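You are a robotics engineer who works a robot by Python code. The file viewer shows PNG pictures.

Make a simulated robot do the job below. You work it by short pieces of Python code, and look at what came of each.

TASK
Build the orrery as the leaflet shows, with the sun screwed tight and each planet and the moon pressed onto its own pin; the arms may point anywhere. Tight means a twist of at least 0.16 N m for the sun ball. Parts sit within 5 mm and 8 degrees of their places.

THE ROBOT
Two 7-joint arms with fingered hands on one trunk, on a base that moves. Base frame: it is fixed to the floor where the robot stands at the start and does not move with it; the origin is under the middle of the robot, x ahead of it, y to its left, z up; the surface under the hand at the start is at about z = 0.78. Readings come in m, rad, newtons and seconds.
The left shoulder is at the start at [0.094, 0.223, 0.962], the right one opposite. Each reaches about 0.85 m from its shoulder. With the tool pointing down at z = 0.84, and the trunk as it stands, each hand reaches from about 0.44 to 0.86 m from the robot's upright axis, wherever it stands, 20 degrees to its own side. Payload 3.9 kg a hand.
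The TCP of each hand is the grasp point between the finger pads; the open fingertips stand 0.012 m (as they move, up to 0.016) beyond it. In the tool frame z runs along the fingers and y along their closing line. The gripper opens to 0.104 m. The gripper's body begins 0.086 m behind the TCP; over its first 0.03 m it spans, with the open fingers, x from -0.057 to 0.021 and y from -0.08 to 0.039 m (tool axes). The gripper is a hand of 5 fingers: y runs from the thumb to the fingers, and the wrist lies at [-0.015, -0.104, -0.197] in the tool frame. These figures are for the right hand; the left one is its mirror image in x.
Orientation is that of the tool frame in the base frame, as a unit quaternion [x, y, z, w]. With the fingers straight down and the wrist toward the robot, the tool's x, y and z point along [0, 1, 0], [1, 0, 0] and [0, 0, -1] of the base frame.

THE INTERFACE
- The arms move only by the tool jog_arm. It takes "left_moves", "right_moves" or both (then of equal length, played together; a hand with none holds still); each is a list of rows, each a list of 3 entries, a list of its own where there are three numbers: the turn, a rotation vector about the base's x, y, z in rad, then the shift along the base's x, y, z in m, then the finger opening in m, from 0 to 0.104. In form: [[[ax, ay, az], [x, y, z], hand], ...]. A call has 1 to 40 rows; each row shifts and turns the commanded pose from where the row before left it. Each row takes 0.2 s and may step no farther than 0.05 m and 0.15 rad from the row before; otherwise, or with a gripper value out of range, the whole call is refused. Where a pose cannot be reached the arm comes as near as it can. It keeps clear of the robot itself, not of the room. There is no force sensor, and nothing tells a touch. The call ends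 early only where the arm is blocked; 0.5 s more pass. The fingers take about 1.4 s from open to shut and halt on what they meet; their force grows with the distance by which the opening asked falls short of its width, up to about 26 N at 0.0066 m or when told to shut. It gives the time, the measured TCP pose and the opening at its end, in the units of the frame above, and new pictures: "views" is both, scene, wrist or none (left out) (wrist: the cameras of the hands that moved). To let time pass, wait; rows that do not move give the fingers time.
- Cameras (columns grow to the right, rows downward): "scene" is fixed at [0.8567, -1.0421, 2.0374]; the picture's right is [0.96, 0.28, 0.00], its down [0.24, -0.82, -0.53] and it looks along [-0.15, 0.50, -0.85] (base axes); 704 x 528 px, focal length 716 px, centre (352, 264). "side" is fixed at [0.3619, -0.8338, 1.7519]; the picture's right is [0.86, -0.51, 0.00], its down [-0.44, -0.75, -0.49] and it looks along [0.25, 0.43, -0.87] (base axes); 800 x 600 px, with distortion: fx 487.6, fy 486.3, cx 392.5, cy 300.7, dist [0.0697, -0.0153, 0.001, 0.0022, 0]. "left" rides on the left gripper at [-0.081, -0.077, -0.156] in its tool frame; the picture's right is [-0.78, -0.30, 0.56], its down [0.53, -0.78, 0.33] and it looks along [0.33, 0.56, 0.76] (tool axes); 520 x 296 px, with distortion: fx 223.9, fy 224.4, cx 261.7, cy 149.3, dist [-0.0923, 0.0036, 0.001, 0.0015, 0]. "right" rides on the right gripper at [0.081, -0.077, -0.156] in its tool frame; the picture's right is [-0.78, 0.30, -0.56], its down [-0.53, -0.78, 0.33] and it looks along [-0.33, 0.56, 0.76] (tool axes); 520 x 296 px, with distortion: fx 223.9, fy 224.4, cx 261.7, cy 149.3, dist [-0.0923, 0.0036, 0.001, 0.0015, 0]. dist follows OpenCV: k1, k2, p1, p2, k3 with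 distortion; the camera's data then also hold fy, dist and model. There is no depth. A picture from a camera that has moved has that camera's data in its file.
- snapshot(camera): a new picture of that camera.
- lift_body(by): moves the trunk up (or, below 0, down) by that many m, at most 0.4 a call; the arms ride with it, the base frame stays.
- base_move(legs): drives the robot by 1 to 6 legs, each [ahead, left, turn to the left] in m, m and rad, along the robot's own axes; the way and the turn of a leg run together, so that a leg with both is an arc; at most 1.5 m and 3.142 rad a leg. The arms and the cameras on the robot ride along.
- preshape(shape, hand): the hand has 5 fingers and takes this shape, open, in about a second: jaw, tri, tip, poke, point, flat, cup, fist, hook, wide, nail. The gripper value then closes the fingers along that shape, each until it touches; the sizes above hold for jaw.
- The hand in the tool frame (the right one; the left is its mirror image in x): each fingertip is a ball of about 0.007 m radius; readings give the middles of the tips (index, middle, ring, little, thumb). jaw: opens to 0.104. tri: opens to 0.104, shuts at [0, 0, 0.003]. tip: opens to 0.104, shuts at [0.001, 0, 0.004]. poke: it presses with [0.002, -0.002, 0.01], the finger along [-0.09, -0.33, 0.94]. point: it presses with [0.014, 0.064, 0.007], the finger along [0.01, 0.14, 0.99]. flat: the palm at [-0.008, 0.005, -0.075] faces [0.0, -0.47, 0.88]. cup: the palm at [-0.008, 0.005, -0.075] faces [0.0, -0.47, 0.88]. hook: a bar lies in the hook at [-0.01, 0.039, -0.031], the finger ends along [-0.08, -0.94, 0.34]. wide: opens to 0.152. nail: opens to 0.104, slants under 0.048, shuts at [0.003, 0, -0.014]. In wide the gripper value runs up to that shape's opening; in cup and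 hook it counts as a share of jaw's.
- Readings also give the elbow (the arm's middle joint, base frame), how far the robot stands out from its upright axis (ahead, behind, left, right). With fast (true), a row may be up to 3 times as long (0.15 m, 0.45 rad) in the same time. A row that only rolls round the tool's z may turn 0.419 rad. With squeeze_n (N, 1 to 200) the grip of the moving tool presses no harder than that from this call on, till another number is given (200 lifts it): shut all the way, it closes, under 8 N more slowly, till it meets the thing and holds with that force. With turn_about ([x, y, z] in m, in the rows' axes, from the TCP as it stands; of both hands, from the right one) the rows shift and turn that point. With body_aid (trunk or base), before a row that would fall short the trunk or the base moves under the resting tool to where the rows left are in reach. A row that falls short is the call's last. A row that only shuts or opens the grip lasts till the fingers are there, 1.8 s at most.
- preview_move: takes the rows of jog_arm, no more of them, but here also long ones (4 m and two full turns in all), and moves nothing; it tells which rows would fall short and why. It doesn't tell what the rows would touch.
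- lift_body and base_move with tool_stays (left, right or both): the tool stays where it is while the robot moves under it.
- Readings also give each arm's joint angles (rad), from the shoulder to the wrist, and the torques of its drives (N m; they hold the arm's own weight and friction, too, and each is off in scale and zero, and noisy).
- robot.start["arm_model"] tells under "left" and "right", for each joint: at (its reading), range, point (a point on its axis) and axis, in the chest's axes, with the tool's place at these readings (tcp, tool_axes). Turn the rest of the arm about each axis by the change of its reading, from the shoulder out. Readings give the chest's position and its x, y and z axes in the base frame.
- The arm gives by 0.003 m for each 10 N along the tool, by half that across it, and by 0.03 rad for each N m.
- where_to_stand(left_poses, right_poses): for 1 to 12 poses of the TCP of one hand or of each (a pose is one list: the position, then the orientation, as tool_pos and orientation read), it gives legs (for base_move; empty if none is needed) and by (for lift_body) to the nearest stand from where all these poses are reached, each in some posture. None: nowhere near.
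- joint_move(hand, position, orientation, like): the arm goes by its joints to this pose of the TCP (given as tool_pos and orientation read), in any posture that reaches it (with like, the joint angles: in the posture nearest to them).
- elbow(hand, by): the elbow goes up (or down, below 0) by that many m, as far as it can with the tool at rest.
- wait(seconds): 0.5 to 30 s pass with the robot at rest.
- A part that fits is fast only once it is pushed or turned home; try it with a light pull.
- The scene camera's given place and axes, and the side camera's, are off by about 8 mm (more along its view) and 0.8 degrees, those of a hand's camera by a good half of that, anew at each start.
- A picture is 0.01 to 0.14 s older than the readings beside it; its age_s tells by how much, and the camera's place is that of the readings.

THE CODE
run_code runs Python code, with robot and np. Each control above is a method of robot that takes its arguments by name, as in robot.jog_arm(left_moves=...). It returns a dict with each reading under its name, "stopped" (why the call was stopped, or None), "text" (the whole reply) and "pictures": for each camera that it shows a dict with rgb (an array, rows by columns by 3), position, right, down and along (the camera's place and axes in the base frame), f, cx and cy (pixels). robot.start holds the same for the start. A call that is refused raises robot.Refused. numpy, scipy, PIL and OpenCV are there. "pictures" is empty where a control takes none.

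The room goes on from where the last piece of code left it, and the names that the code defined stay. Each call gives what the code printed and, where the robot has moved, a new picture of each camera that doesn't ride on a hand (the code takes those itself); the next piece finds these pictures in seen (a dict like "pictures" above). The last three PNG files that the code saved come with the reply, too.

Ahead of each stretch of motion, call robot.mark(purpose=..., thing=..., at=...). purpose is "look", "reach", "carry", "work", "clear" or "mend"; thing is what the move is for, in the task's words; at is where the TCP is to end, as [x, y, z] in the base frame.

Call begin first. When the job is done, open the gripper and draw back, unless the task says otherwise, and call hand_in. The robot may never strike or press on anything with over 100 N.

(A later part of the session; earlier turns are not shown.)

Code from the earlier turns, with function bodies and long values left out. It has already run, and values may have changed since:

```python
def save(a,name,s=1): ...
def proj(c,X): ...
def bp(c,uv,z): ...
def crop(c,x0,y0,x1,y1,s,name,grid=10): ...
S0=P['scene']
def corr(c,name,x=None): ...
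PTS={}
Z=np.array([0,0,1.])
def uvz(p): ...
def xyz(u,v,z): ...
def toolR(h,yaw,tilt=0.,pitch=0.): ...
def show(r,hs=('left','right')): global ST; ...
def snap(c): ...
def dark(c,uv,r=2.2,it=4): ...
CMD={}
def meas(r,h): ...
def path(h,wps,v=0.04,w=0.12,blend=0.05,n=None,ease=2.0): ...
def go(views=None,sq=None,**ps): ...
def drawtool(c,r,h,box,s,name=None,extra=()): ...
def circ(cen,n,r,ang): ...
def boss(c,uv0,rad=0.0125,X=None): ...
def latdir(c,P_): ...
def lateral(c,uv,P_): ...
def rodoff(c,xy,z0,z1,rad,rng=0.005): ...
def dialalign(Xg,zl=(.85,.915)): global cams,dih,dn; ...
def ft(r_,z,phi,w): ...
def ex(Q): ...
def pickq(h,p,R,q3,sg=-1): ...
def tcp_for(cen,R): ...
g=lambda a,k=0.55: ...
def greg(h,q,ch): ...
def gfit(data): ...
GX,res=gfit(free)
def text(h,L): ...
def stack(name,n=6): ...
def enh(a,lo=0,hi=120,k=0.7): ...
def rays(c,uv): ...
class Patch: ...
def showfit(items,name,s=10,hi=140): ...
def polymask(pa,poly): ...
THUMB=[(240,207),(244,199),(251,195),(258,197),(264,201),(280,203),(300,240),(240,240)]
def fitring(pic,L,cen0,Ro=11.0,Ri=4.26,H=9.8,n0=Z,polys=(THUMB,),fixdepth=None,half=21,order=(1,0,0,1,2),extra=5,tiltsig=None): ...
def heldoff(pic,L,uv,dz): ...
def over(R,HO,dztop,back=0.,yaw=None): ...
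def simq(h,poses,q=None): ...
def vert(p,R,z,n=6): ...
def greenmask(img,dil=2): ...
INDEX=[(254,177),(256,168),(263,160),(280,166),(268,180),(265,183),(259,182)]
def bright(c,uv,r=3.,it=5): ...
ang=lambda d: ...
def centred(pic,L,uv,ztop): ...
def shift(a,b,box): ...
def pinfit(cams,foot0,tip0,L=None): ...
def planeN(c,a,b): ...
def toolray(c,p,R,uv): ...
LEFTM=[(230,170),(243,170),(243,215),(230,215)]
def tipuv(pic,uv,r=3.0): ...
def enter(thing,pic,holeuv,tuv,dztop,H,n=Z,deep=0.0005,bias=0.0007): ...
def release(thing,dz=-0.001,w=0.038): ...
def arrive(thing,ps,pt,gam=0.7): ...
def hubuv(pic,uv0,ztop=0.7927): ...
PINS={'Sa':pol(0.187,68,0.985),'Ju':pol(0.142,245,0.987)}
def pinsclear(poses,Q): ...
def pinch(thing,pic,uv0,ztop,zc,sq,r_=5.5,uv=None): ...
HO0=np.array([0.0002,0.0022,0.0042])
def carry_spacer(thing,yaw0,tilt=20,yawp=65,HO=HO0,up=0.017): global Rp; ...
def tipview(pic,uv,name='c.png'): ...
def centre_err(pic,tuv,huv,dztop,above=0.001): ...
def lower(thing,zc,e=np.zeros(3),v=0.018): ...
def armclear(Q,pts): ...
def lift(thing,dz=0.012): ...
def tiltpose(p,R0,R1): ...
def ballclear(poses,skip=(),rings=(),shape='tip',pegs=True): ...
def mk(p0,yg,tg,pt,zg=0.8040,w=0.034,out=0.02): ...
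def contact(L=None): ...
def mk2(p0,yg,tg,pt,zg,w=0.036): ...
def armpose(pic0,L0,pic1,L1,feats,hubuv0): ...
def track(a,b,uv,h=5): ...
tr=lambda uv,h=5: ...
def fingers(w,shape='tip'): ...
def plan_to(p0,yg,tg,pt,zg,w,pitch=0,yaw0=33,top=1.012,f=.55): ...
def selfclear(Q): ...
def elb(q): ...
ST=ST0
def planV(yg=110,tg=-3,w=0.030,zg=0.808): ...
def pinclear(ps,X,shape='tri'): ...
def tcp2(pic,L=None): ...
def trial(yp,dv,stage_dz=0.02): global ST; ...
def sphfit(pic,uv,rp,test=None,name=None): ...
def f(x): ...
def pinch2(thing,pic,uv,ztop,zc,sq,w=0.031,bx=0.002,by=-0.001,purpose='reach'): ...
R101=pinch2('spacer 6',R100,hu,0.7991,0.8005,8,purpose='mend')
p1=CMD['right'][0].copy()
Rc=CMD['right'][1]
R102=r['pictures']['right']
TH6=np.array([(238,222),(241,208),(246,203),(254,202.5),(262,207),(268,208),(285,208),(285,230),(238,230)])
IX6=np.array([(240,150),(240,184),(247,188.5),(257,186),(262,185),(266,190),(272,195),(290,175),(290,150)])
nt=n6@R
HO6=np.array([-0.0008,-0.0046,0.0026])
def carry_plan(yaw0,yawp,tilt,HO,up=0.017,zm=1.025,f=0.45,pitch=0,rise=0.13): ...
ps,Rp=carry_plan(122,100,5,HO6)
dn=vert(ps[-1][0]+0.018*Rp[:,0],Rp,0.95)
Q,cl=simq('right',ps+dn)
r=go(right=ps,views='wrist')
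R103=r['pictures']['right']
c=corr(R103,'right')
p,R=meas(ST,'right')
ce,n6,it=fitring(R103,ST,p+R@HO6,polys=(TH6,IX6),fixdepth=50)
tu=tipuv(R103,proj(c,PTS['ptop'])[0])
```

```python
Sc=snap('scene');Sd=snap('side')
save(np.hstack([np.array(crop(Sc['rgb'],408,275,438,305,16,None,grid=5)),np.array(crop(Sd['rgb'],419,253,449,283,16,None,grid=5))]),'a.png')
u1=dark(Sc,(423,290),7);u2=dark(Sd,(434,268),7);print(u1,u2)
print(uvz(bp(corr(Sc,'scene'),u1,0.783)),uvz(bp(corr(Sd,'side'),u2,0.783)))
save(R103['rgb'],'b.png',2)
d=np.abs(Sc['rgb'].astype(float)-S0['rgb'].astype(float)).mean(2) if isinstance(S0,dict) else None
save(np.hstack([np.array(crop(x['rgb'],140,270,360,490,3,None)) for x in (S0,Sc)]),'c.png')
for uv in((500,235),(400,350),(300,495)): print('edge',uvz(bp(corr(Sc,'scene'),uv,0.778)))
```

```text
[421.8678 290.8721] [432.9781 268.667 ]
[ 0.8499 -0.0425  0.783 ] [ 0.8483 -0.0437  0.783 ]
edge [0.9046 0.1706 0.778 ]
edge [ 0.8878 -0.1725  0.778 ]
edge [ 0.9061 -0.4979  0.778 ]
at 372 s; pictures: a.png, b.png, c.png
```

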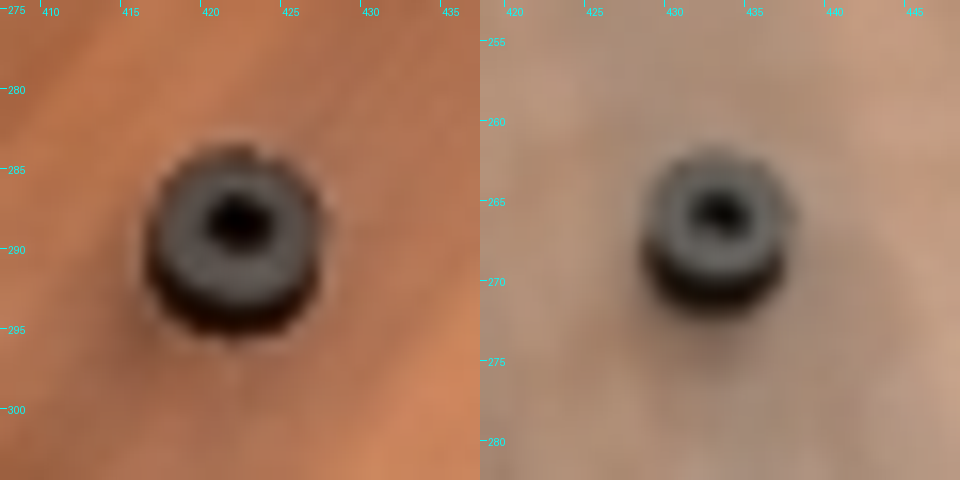

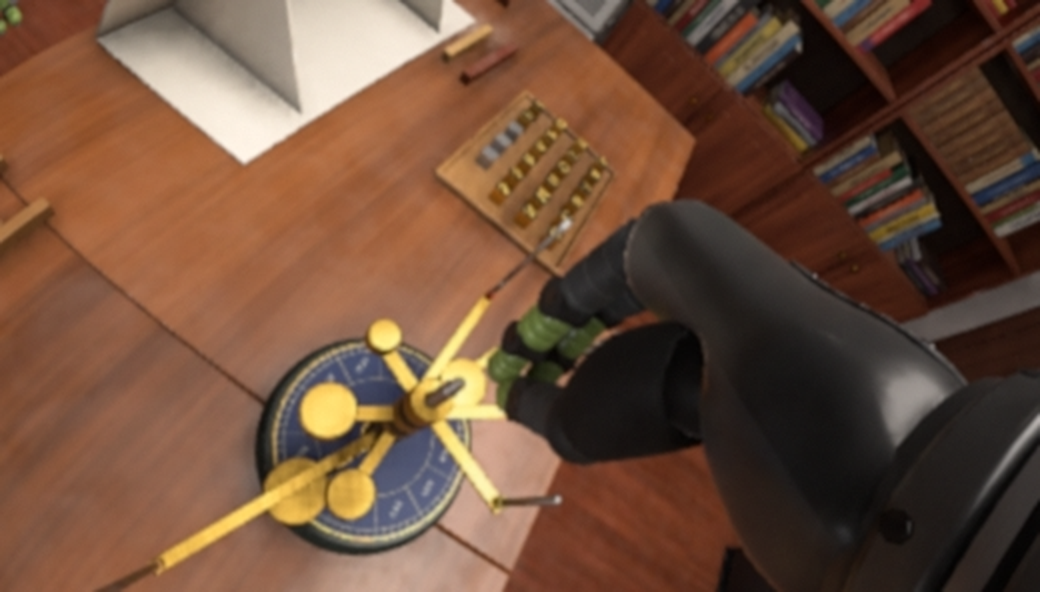

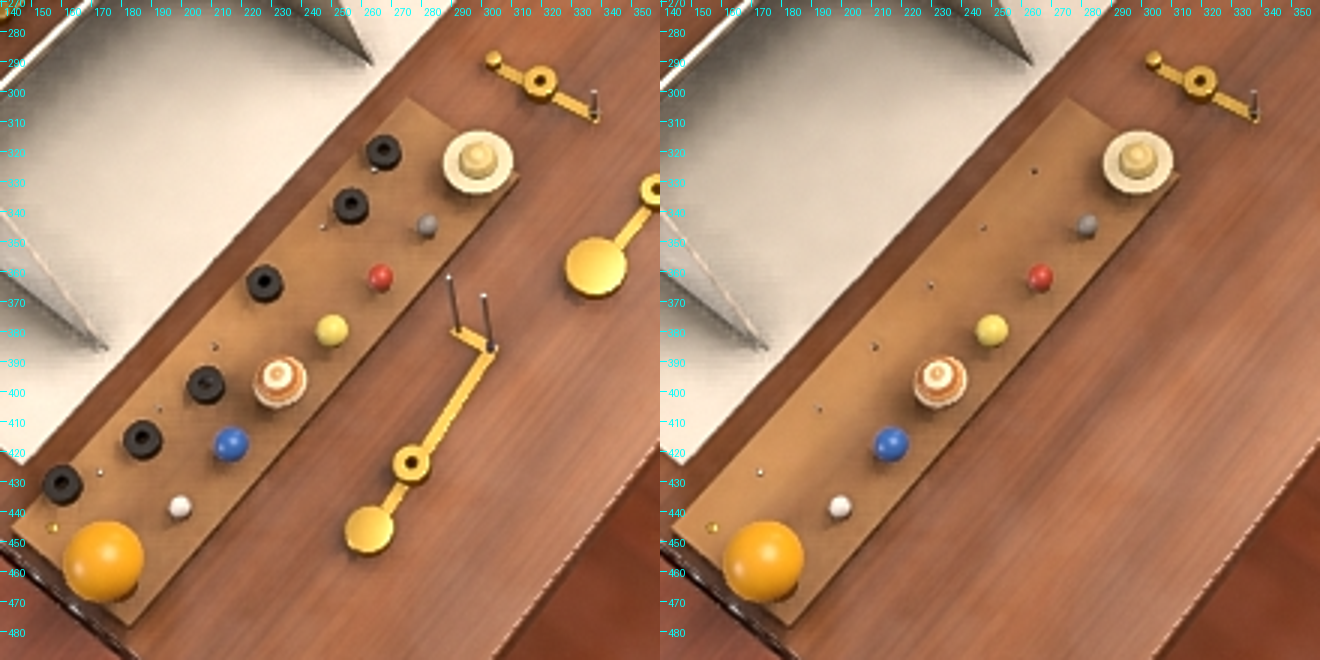

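```python
a=bp(corr(Sc,'scene'),(422.5,288.3),0.788);b=bp(corr(Sd,'side'),(433.3,265.8),0.788);print(uvz(a),uvz(b));s6=(a+b)/2
p0=CMD['right'][0].copy()
for yg in(75,90,100):
    Rg=toolR('right',yg,20);pg=tcp_for(s6,Rg);pg[2]=0.797
    psA=path('right',[(p0+xyz(0.005,-0.02,0.022),None,0.0),(xyz(0.80,0.06,1.01),None,None),(pg+xyz(0,0.0,0.12),Rg,0.0)],v=0.04,w=0.12,blend=0.05)
    ps=psA+[(pg+[0,0,z],Rg,0.034) for z in(.09,.06,.03,.01,0)]
    Q,cl=simq('right',ps);print(yg,len(psA),cl.round(3),Q[-1].round(2),{k:pinclear(ps,PINS[k]).min().round(3) for k in PINS},armclear(Q,[PINS['Ju'],PINS['Ve']]).min(0).round(3))
```

```text
[ 0.8489 -0.0395  0.788 ] [ 0.8497 -0.0391  0.788 ]
75 10 [0.103 0.104 0.102 0.101 0.097 0.09  0.082 0.075 0.068 0.065 0.054 0.044 0.035 0.03  0.029] [ 0.94  0.45 -1.02  0.45  1.9  -1.1  -1.11] {'Sa': 0.151, 'Ju': 0.1, 'post': 0.026, 'Ma': 0.093, 'Ea': 0.057, 'Mo': 0.06, 'Ve': 0.03} [0.117 0.049]
90 9 [ 0.103  0.104  0.102  0.1    0.095  0.088  0.081  0.076  0.075  0.066  0.061 -0.029 -0.105 -0.145] [ 1.01  0.36 -1.01  0.29  1.85 -1.27 -1.35] {'Sa': 0.152, 'Ju': 0.1, 'post': 0.026, 'Ma': 0.094, 'Ea': 0.057, 'Mo': 0.06, 'Ve': 0.029} [0.118 0.049]
100 9 [ 0.103  0.104  0.102  0.1    0.096  0.09   0.085  0.085  0.087  0.045 -0.049 -0.152 -0.226 -0.265] [ 1.06  0.3  -1.03  0.18  1.81 -1.37 -1.51] {'Sa': 0.152, 'Ju': 0.1, 'post': 0.026, 'Ma': 0.094, 'Ea': 0.057, 'Mo': 0.06, 'Ve': 0.029} [0.118 0.049]
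at 372 s; pictures: none, as the robot has not moved
```

```python
for yg,tg in((45,18),(55,18),(62,16),(30,18)):
    Rg=toolR('right',yg,tg);pg=tcp_for(s6,Rg);pg[2]=0.793
    psA=path('right',[(p0+xyz(0.005,-0.02,0.022),None,0.0),(xyz(0.80,0.06,1.01),None,None),(pg+xyz(0,0.0,0.125),Rg,0.0)],v=0.04,w=0.12,blend=0.05)
    ps=psA+[(pg+[0,0,z],Rg,0.034) for z in(.09,.06,.03,.01,0)]
    Q,cl=simq('right',ps);print(yg,len(psA),cl.round(3),Q[-1].round(2),np.abs(Q[:,5]).min().round(2))
for tg in(15,18):
  for yp in (75,85,95):
    Rp=toolR('right',yp,tg);hv=over(Rp,HO0,0.017,0.018);dn=[(hv,Rp,0)]+vert(hv+0.018*Rp[:,0]*[1,1,0],Rp,0.951)
    Q,cl=simq('right',dn);print(tg,yp,Q[-1].round(2),cl.min().round(3),{k:pinclear([(a,b,0.038) for a,b,_ in dn],PINS[k],'tip').min().round(3) for k in PINS})
```

```text
45 14 [0.103 0.104 0.102 0.101 0.098 0.093 0.088 0.083 0.079 0.076 0.073 0.07  0.068 0.067 0.053 0.041 0.028 0.02  0.015] [ 0.79  0.72 -1.14  1.08  1.57 -0.57 -0.17] 0.57
55 12 [0.103 0.104 0.102 0.1   0.097 0.091 0.084 0.079 0.074 0.07  0.066 0.065 0.052 0.04  0.027 0.019 0.015] [ 0.8   0.66 -1.07  0.94  1.74 -0.72 -0.53] 0.72
62 11 [0.103 0.104 0.102 0.1   0.096 0.09  0.083 0.077 0.072 0.067 0.065 0.052 0.041 0.029 0.022 0.018] [ 0.83  0.62 -1.07  0.88  1.77 -0.79 -0.69] 0.79
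30 16 [0.103 0.104 0.102 0.101 0.098 0.094 0.09  0.085 0.082 0.079 0.077 0.075 0.073 0.07  0.066 0.063 0.05  0.039 0.028 0.021 0.017] [ 0.78  0.77 -1.23  1.24  1.06 -0.47  0.57] 0.47
15 75 [ 1.16  0.33 -1.26  1.12  1.48 -0.93 -0.11] 0.072 {'Sa': 0.146, 'Ju': 0.088, 'post': 0.009, 'Ma': 0.078, 'Ea': 0.044, 'Mo': 0.051, 'Ve': 0.002}
15 85 [ 1.17  0.26 -1.21  0.97  1.6  -1.04 -0.41] 0.071 {'Sa': 0.146, 'Ju': 0.093, 'post': 0.009, 'Ma': 0.075, 'Ea': 0.036, 'Mo': 0.05, 'Ve': 0.006}
15 95 [ 1.2   0.18 -1.17  0.79  1.69 -1.16 -0.68] 0.075 {'Sa': 0.146, 'Ju': 0.1, 'post': 0.009, 'Ma': 0.074, 'Ea': 0.029, 'Mo': 0.043, 'Ve': 0.014}
18 75 [ 1.15  0.32 -1.23  1.07  1.54 -0.95 -0.16] 0.069 {'Sa': 0.146, 'Ju': 0.089, 'post': 0.01, 'Ma': 0.079, 'Ea': 0.044, 'Mo': 0.049, 'Ve': 0.0}
18 85 [ 1.17  0.24 -1.18  0.9   1.65 -1.07 -0.45] 0.07 {'Sa': 0.145, 'Ju': 0.095, 'post': 0.01, 'Ma': 0.076, 'Ea': 0.035, 'Mo': 0.05, 'Ve': 0.005}
18 95 [ 1.21  0.14 -1.16  0.69  1.73 -1.2  -0.72] 0.077 {'Sa': 0.145, 'Ju': 0.102, 'post': 0.01, 'Ma': 0.074, 'Ea': 0.027, 'Mo': 0.043, 'Ve': 0.014}
at 372 s; pictures: none, as the robot has not moved
```

```python
Rg=toolR('right',68,15);pg=tcp_for(s6,Rg);pg[2]=0.797
psA=path('right',[(p0+xyz(0.005,-0.02,0.022),None,0.01),(xyz(0.80,0.06,1.01),None,None),(pg+xyz(0,0.0,0.10),Rg,0.09)],v=0.04,w=0.12,blend=0.05)
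print({k:pinclear(psA,PINS[k]).min().round(3) for k in PINS},[round(x[2],3) for x in psA])
robot.mark(purpose='mend',thing='spacer 6',at=pg.tolist())
r=go(right=psA)
r=robot.preshape(shape='tip',hand='right');show(r,['right']);CMD['right'][2]=r['right_width']
R104=snap('right');c=corr(R104,'right');uv=proj(c,s6)[0];print(uv);save(R104['rgb'],'b.png',2)
crop(R104['rgb'],int(uv[0])-20,int(uv[1])-20,int(uv[0])+20,int(uv[1])+20,16,'a.png',grid=5)
ps=[(pg+[0,0,z],Rg,0.034) for z in(.09,.06,.03,.01,0,-.005)];Q,cl=simq('right',ps);print(cl.round(3),Q[-1].round(2))
```

```text
{'Sa': 0.154, 'Ju': 0.099, 'post': 0.024, 'Ma': 0.096, 'Ea': 0.059, 'Mo': 0.063, 'Ve': 0.027} [0.006, 0.01, 0.01, 0.01, 0.018, 0.034, 0.05, 0.066, 0.082, 0.09]
right meas-cmd uvz [ 1.5146  1.0009 -0.7   ] mm [0.0025 0.0004 0.0004]
clock 374.1 stopped None
right uvz [ 0.8524 -0.0381  0.8963] w 0.0827 q [ 0.96  0.77 -1.1   1.15  1.72 -0.94 -0.52] el [ 0.6509 -0.363   1.1347] clr 0.058
["right joints allow a turn about the tool's z of: [2.618, -0.698]"]
clock 375.1 stopped None
right uvz [ 0.8518 -0.0394  0.8964] w 0.0908 q [ 0.96  0.77 -1.1   1.15  1.72 -0.94 -0.52] el [ 0.6519 -0.3611  1.1357] clr 0.058
[229.6893 217.8221]
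[0.054 0.043 0.032 0.025 0.021 0.018] [ 0.85  0.59 -1.06  0.8   1.8  -0.87 -0.83]
at 375 s; pictures: scene, side, b.png, a.png
```

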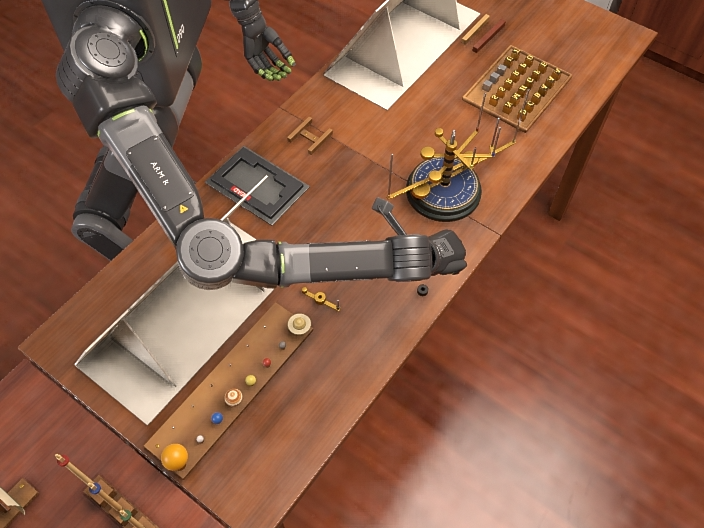

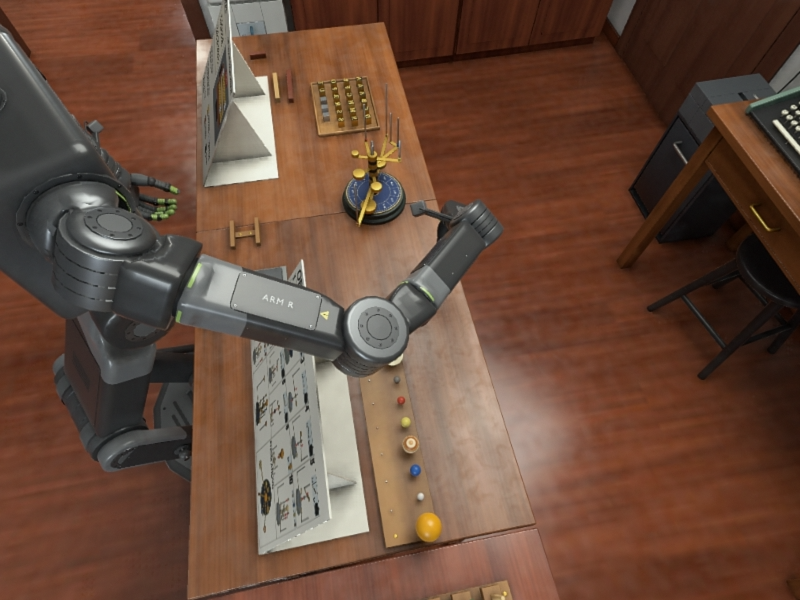

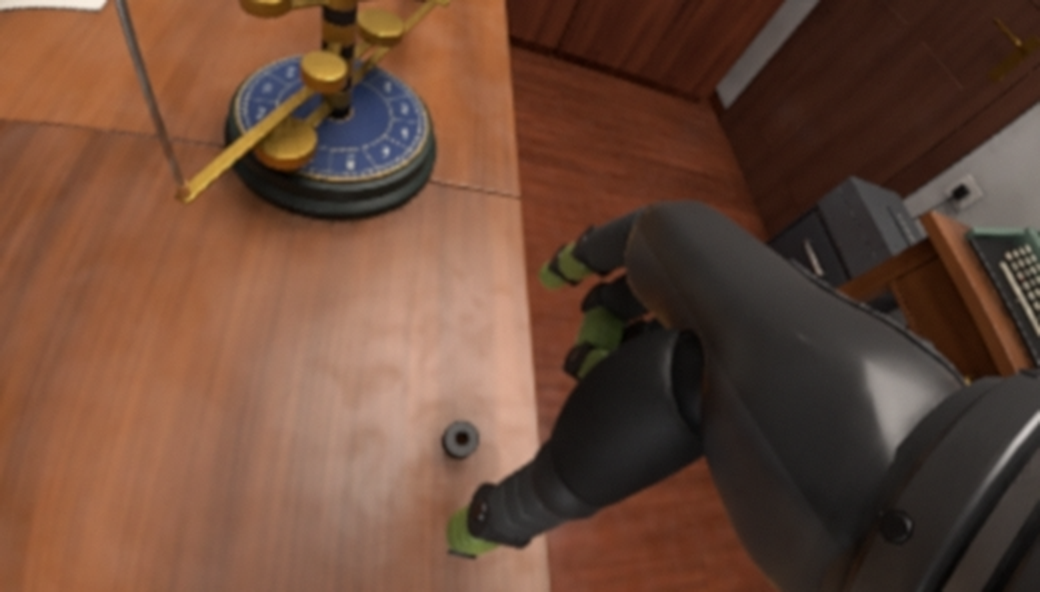

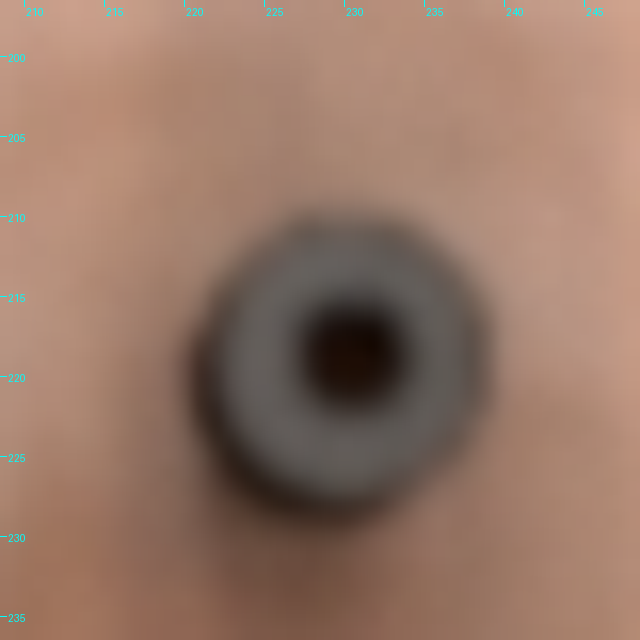

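```python
s6=bp(c,dark(R104,(230.6,218.6),4),0.788);print(uvz(s6))
pg=tcp_for(s6,Rg)-xyz(0.001,0.001,0);pg[2]=0.7965;p0=CMD['right'][0].copy()
ps=path('right',[(p0+[0,0,-0.03],Rg,0.05),(pg+[0,0,0.035],Rg,0.034),(pg+[0,0,0.006],Rg,0.034)],v=0.02,w=0.1,blend=0.01)+[(pg,Rg,0.034)]
def arrive(thing,ps,pt,gam=0.7,purpose='reach',rad=0.011):
    Q,cl=simq('right',ps);print(len(ps),'cl',cl.min().round(3),'minq6',np.abs(Q[:,5]).min().round(2),Q[-1].round(2))
    assert cl.min()>0.015
    robot.mark(purpose=purpose,thing=thing,at=ps[-1][0].tolist())
    r=go(right=ps,views='wrist');pic=r['pictures']['right'];c=corr(pic,'right');c['rgb']=g(c['rgb'],gam)
    drawtool(c,ST,'right',np.array([200,140,310,240]),8,'a.png',extra=[(circ(pt,Z,rad,np.linspace(0,6.3,40))-meas(ST,'right')[0])@meas(ST,'right')[1]])
    save(pic['rgb'],'b.png',2);print((text('right',ST)-res[-1]).round(2),'tcp2',uvz(tcp2(pic)[0]));return pic
R105=arrive('spacer 6',ps,s6,purpose='mend');contact()
```

```text
[ 0.8504 -0.0403  0.788 ]
7 cl 0.02 minq6 0.87 [ 0.85  0.6  -1.06  0.83  1.8  -0.87 -0.82]
right meas-cmd uvz [-0.0246 -0.4292 -0.6   ] mm [0.0008 0.0002 0.0032]
clock 377.4 stopped None
right uvz [ 0.851  -0.0416  0.7959] w 0.0347 q [ 0.85  0.61 -1.07  0.84  1.8  -0.87 -0.81] el [ 0.64   -0.3223  1.093 ] clr 0.022
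["right joints allow a turn about the tool's z of: [0.349, -0.349]"]
[-1.22 -0.06  0.02 -0.27  0.18 -0.22 -0.1 ] tcp2 [ 0.8504 -0.0408  0.7955]
F uvz [1.  0.6 0.9] M [-0.26 -0.02 -0.01]
Fz only 1.9 at offset [ 0.098 -0.151  0.   ] res [-0.16  0.2   0.38 -0.05  0.05 -0.12 -0.19]
at 377 s; pictures: scene, side, a.png, b.png
```

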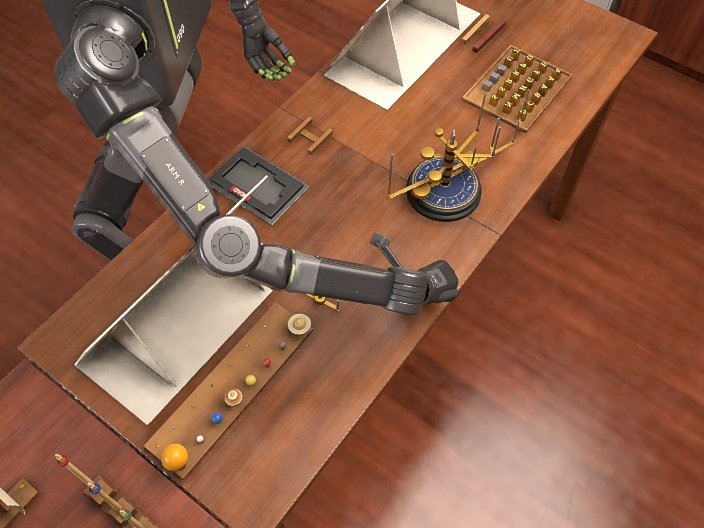

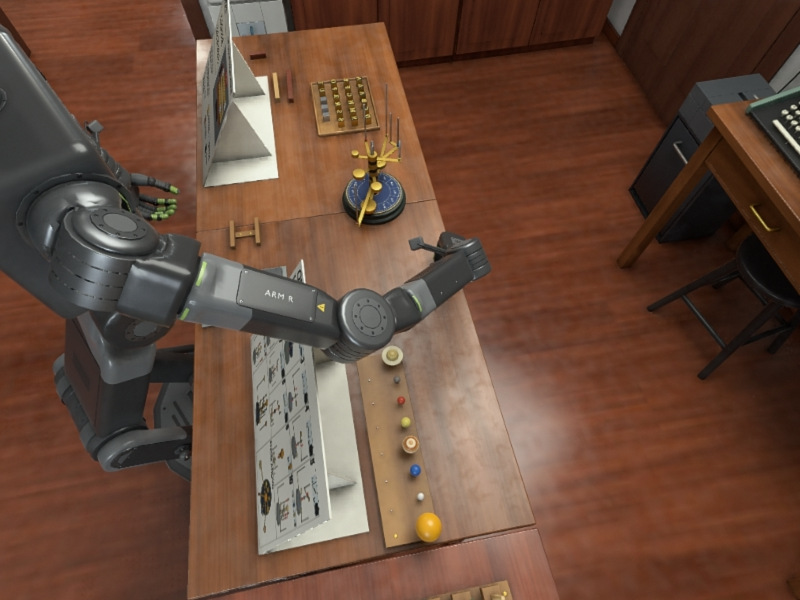

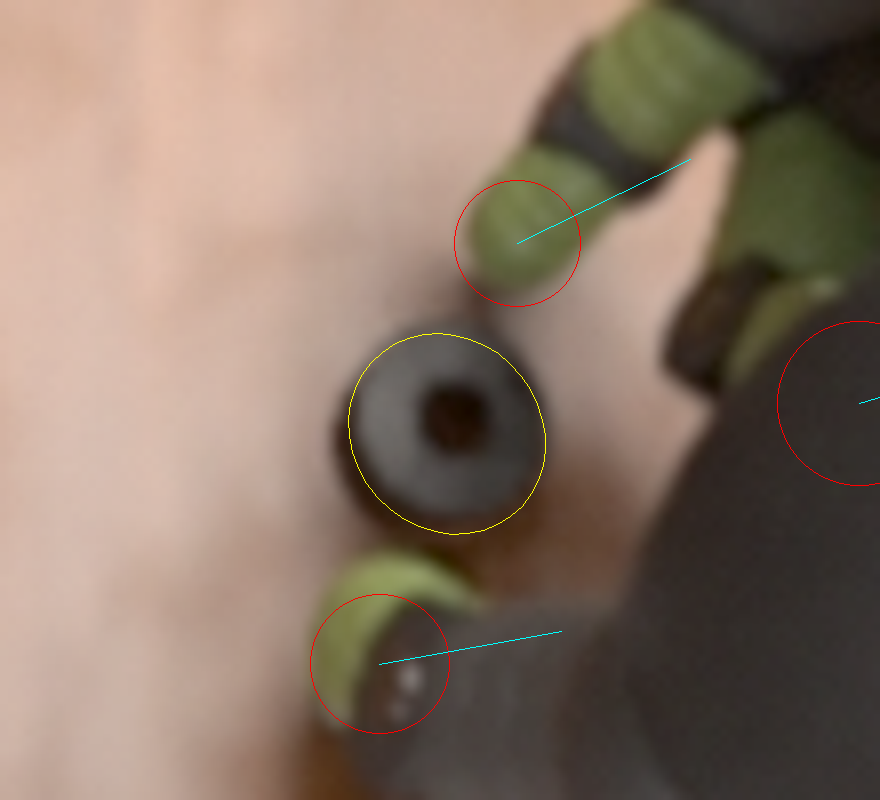

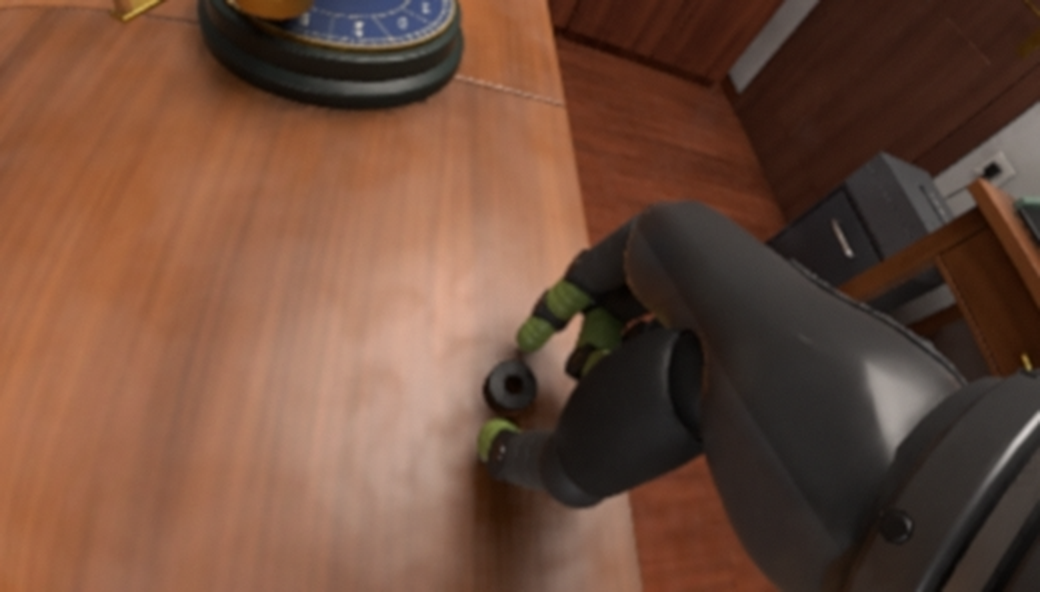

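```python
hu=dark(R105,(256.5,191.8),5)
R106=pinch2('spacer 6',R105,hu,0.788,0.7925,8,w=0.032,bx=0.0003,by=0,purpose='mend')
R107=lift('spacer 6',0.012)
save(np.hstack([np.array(crop(enh(x['rgb'].astype(float),0,170),225,150,290,230,8,None)) for x in (R106,R107)]),'a.png')
p,R=meas(ST,'right');ce,n6,it=fitring(R107,ST,p+R@HO0,polys=(THUMB,INDEX),fixdepth=50);showfit([it],'b.png',hi=200)
```

```text
[256.8888 191.7942] [ 0.9587 -0.8464  0.    ]
right meas-cmd uvz [ 0.6051  1.3155 -0.2   ] mm [0.0008 0.0002 0.0032]
clock 380.4 stopped None
right uvz [ 0.8526 -0.0407  0.7923] w 0.0181 q [ 0.85  0.6  -1.06  0.81  1.8  -0.87 -0.83] el [ 0.638  -0.3162  1.0959] clr 0.020
["right joints allow a turn about the tool's z of: [0.349, -0.349]"]
[[0.0002, 0.0145, 0.0038], [-0.008, -0.0035, -0.058], [-0.0246, -0.0068, -0.0637], [-0.0357, -0.0062, -0.0702], [0.0003, -0.0154, 0.0025]] [-1.18 -0.12 -0.51 -0.33  0.   -0.11 -0.11] [ 0.8512 -0.0413  0.7915]
right meas-cmd uvz [-0.1563  2.5281 -1.1   ] mm [0.0008 0.0002 0.0032]
clock 381.5 stopped None
right uvz [ 0.8518 -0.0395  0.8034] w 0.0181 q [ 0.86  0.62 -1.07  0.87  1.78 -0.87 -0.78] el [ 0.6368 -0.325   1.0964] clr 0.024
["right joints allow a turn about the tool's z of: [2.443, -0.349]"]
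[[0.0002, 0.0145, 0.0038], [-0.0081, -0.0029, -0.0592], [-0.0248, -0.0043, -0.066], [-0.0366, -0.0061, -0.0704], [0.0003, -0.0154, 0.0025]] [-0.68  0.12 -0.25 -0.41 -0.03 -0.2  -0.07]
top [ 0.8526 -0.0368  0.7966] tool [-1.41  2.82  6.66] tilt deg uv [ 2.4 -0.1] n tool [ 0.222  0.015 -0.975] px [256.94 189.06] rms 7.16
at 382 s; pictures: scene, side, a.png, b.png
```

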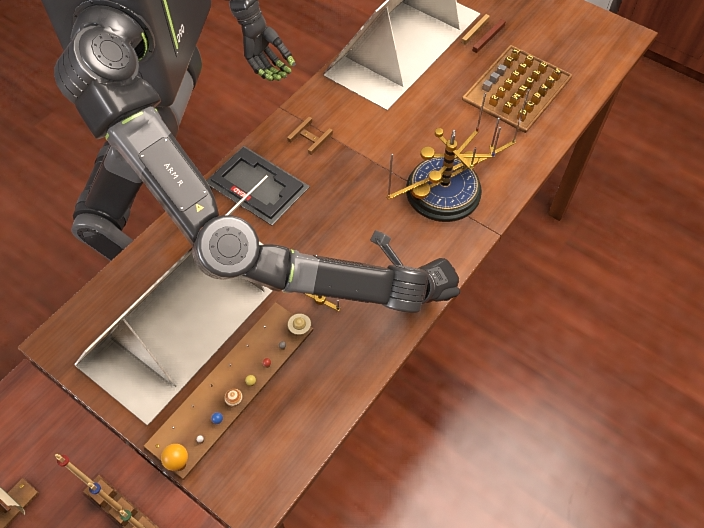

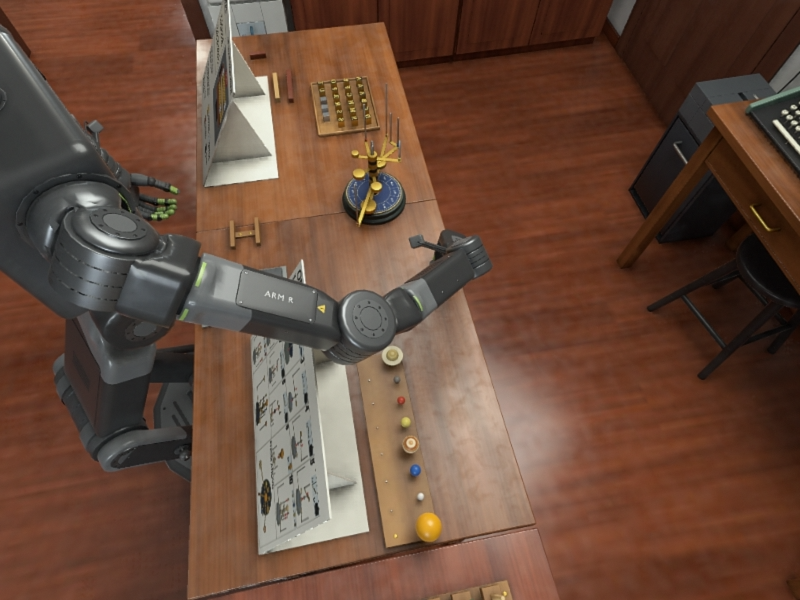

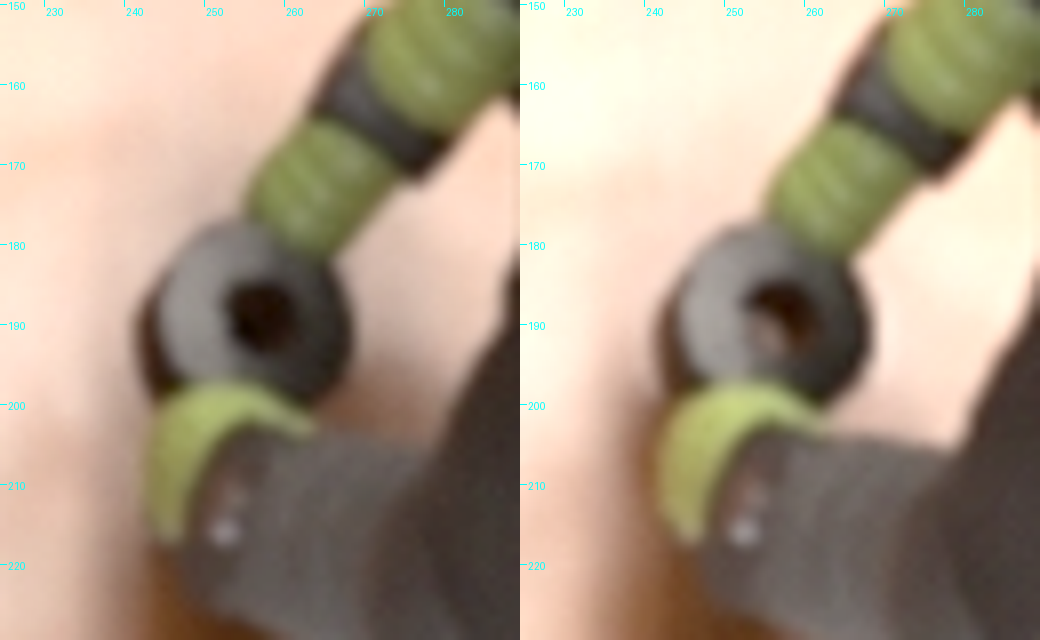

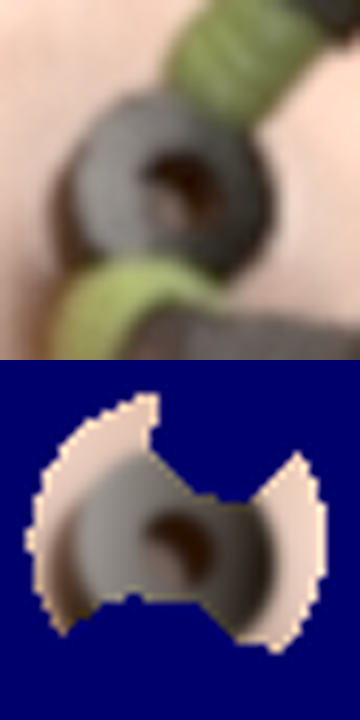

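```python
Rp=toolR('right',100,14);pa_=over(Rp,HO0,0.017,0.018);p0=CMD['right'][0].copy()
ps=[(p0+[0,0,0.006],CMD['right'][1],0)]+path('right',[(p0+[0,0,0.04],None,None),(xyz(0.815,-0.01,0.95),None,None),(xyz(0.775,0.08,1.03),toolR('right',90,14),None),(pa_+xyz(0,-0.012,0.02),Rp,None),(pa_,Rp,None)],v=0.038,w=0.12,blend=0.05)
dn=vert(pa_+0.018*Rp[:,0]*[1,1,0],Rp,0.951);Q,cl=simq('right',ps+dn);print(len(ps),cl.min().round(3),Q[len(ps)-1].round(2),Q[-1].round(2))
pc={k:pinclear(ps+dn,PINS[k],'tip').min().round(3) for k in PINS};print(pc,[uvz(x[0]).round(3) for x in ps[-7:]]);assert min(pc[k] for k in pc if k!='post')>.012
robot.mark(purpose='carry',thing='spacer 6',at=pa_.tolist())
r=go(right=ps,views='wrist');R108=r['pictures']['right'];c=corr(R108,'right')
print(proj(c,[PTS['ptop']]),ST['right_fingertips'])
crop(enh(R108['rgb'].astype(float),0,230),200,160,290,250,10,'a.png')
p,R=meas(ST,'right');ce,n6,it=fitring(R108,ST,p+R@HO0,polys=(THUMB,INDEX,LEFTM),fixdepth=50);showfit([it],'b.png',hi=200)
tipview(R108,proj(c,PTS['ptop'])[0])
```

```text
13 0.026 [ 1.31  0.11 -1.16  0.62  1.75 -1.28 -0.81] [ 1.22  0.14 -1.18  0.7   1.73 -1.2  -0.8 ]
{'Sa': 0.146, 'Ju': 0.092, 'post': 0.008, 'Ma': 0.077, 'Ea': 0.027, 'Mo': 0.039, 'Ve': 0.018} [array([0.8  , 0.024, 0.98 ]), array([0.788, 0.051, 1.004]), array([0.779, 0.08 , 1.019]), array([0.772, 0.113, 1.025]), array([0.768, 0.157, 1.02 ]), array([0.766, 0.186, 1.009]), array([0.765, 0.193, 0.997])]
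right meas-cmd uvz [-0.2944  0.6586 -3.4269] mm [0.0014 0.0057 0.0013]
clock 384.6 stopped None
right uvz [0.7652 0.1941 0.9938] w 0.0181 q [ 1.31  0.11 -1.16  0.62  1.74 -1.29 -0.81] el [ 0.6553 -0.1344  1.1915] clr 0.103
["right joints allow a turn about the tool's z of: [2.269, -0.175]"]
[[234.7338 186.9775]] [[0.0002, 0.0145, 0.0038], [-0.0081, -0.0029, -0.0592], [-0.0248, -0.0043, -0.066], [-0.0366, -0.0061, -0.0704], [0.0003, -0.0154, 0.0025]]
top [0.7626 0.1963 0.9884] tool [0.79 2.56 5.79] tilt deg uv [-3.1 -2.1] n tool [ 0.305 -0.025 -0.952] px [256.75 189.43] rms 6.3
at 385 s; pictures: scene, side, a.png, b.png, c.png
```

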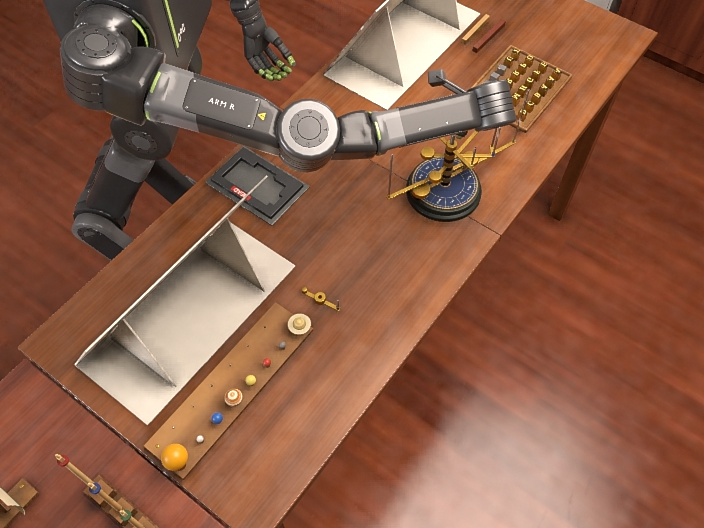

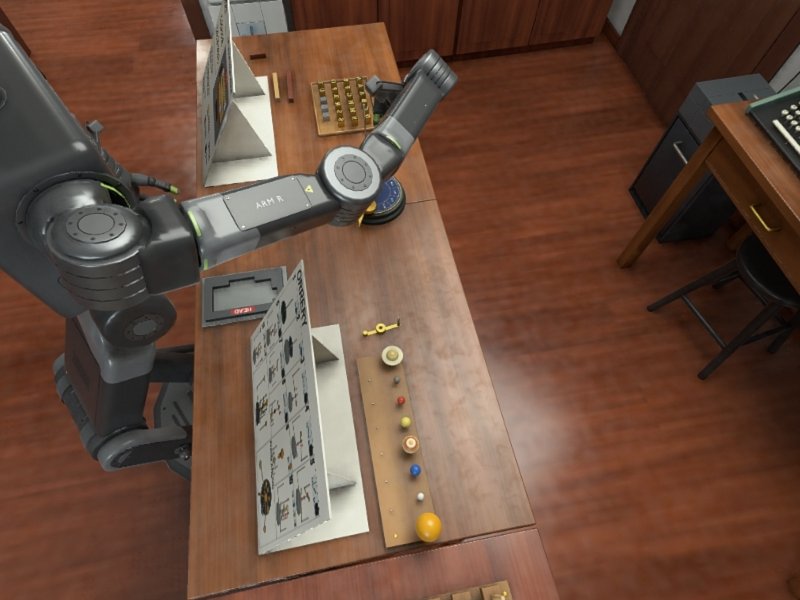

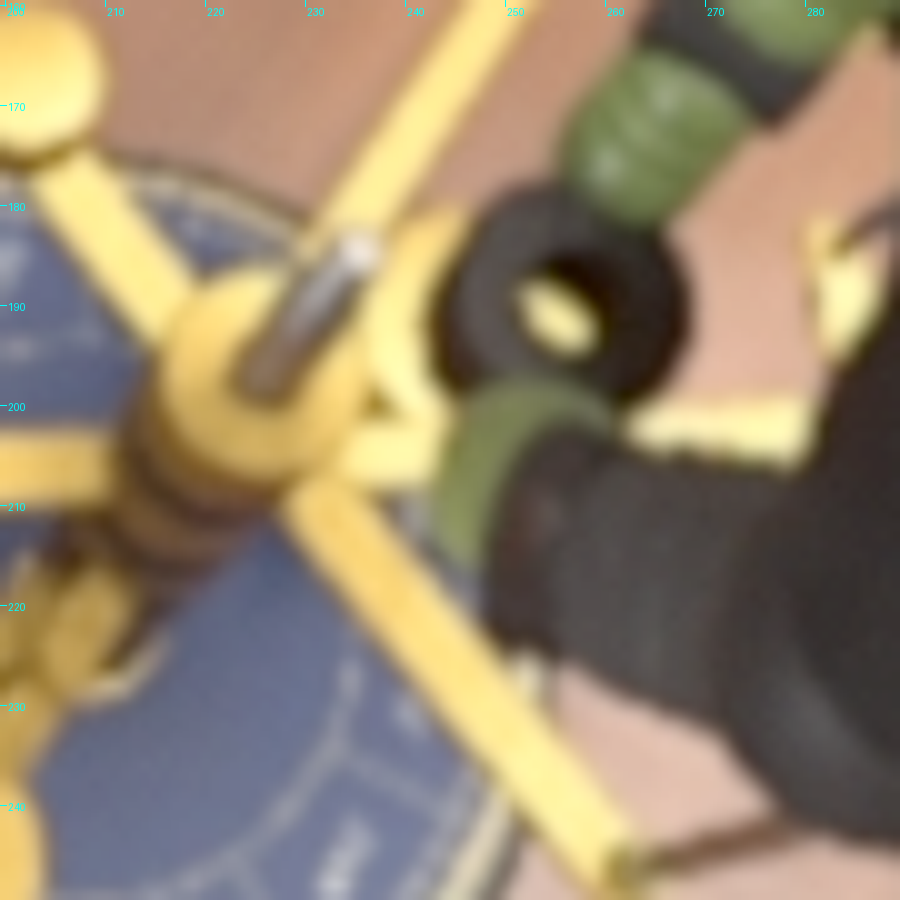

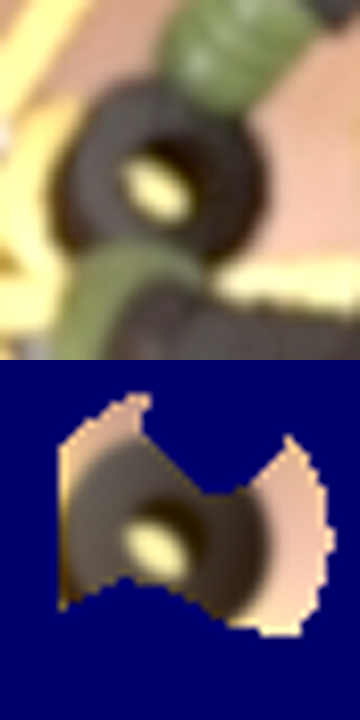

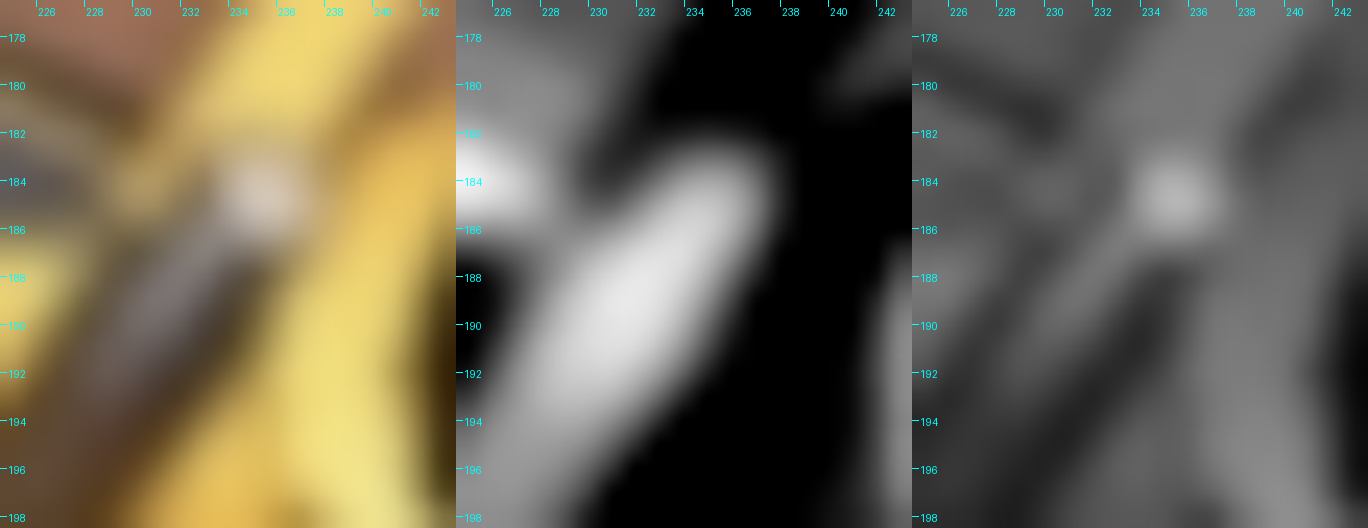

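```python
print(uvz(tcp2(R108)[0]))
R109=enter('spacer 6',R108,(256.8,189.3),(235.5,184.6),-0.0043,0.0098,n=Z,deep=0.0015,bias=0.0005);contact()
```

```text
[0.7641 0.1941 0.9936]
tip [0.7456 0.1946 0.9762] top [0.7624 0.1959 0.9895] step [-16.9012  -0.784    0.    ] dz -0.014800000000000035 gap 0.0035000000000000586
right meas-cmd uvz [-0.7533  1.1807 -0.5269] mm [-0.0008  0.0053 -0.0006]
clock 386.9 stopped None
right uvz [0.7478 0.1939 0.9819] w 0.0181 q [ 1.26  0.15 -1.16  0.75  1.72 -1.24 -0.74] el [ 0.657  -0.149   1.1761] clr 0.091
["right joints allow a turn about the tool's z of: [2.269, -0.175]"]
[[0.0002, 0.0145, 0.0038], [-0.0081, -0.0029, -0.0592], [-0.0248, -0.0043, -0.066], [-0.0366, -0.0061, -0.0704], [0.0003, -0.0154, 0.0025]] [16.86, -0.36, 7.49, 2.97, 0.88, 0.4, -0.08]
F uvz [-0.1  1.6  0.5] M [-0.24 -0.12 -0.01]
Fz only 1.1 at offset [ 0.125 -0.041  0.   ] res [ 0.09  1.07 -0.04 -0.05  0.06 -0.07 -0.13]
at 387 s; pictures: scene, side, a.png
```

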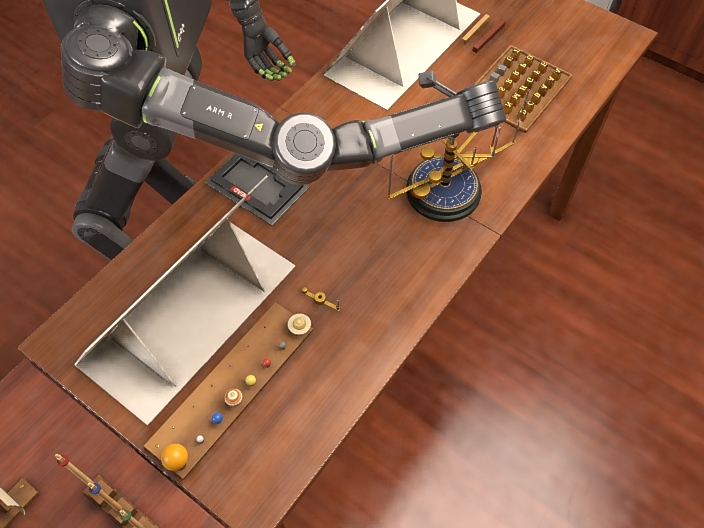

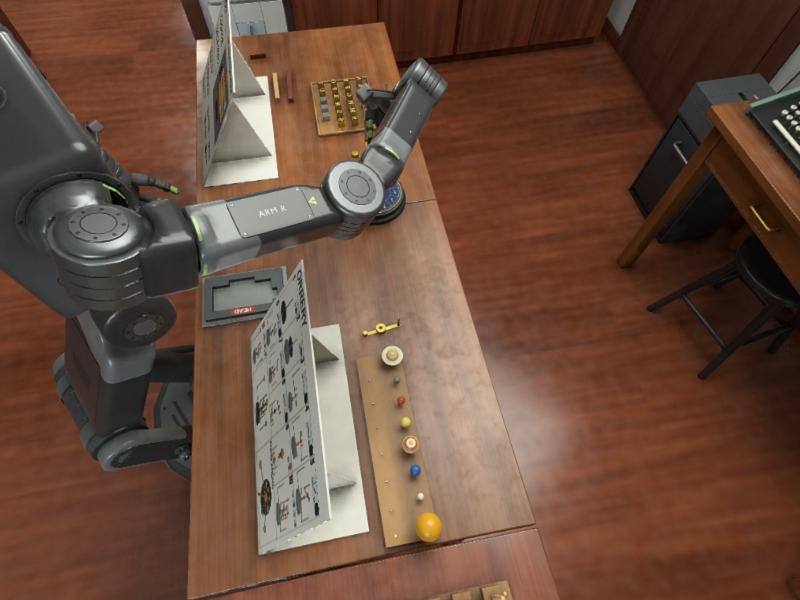

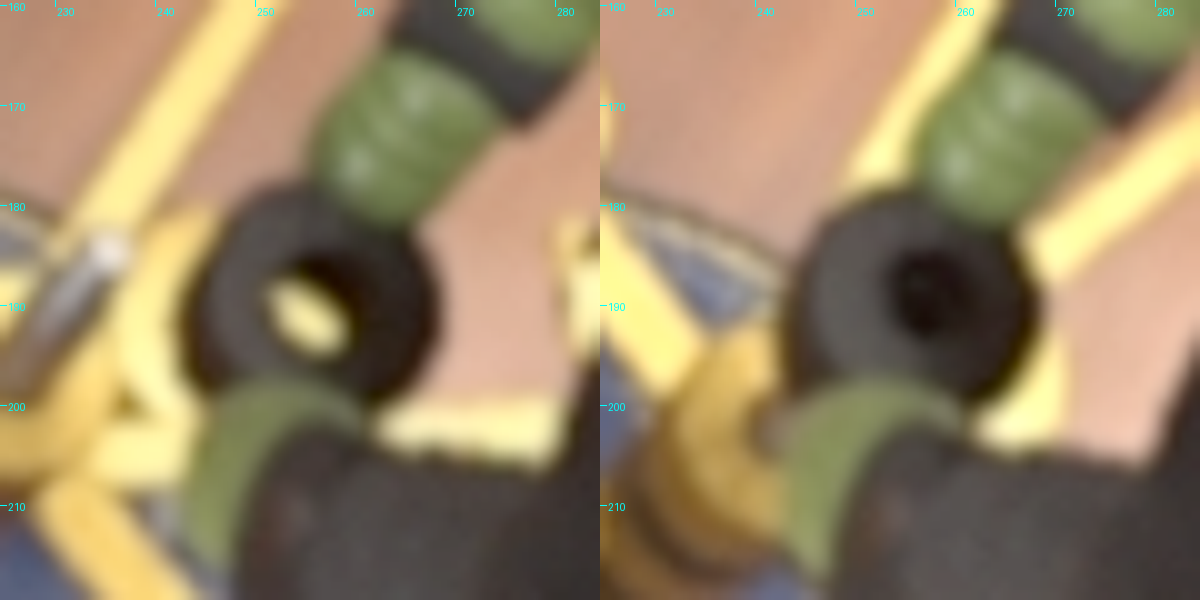

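```python
ims=[snap('right')['rgb'].astype(float) for _ in range(4)];m=np.mean(ims,0)
crop(enh(m,0,60),240,175,275,205,24,'a.png',grid=5);c=corr(R109,'right');print(proj(c,[xyz(0.7456,0.1946,0.9762),xyz(0.7456,0.1946,0.9378)]),uvz(tcp2(R109)[0]))
```

```text
[[253.5735 191.077 ]
 [241.1691 203.0319]] [0.7476 0.1944 0.9814]
at 387 s; pictures: a.png
```

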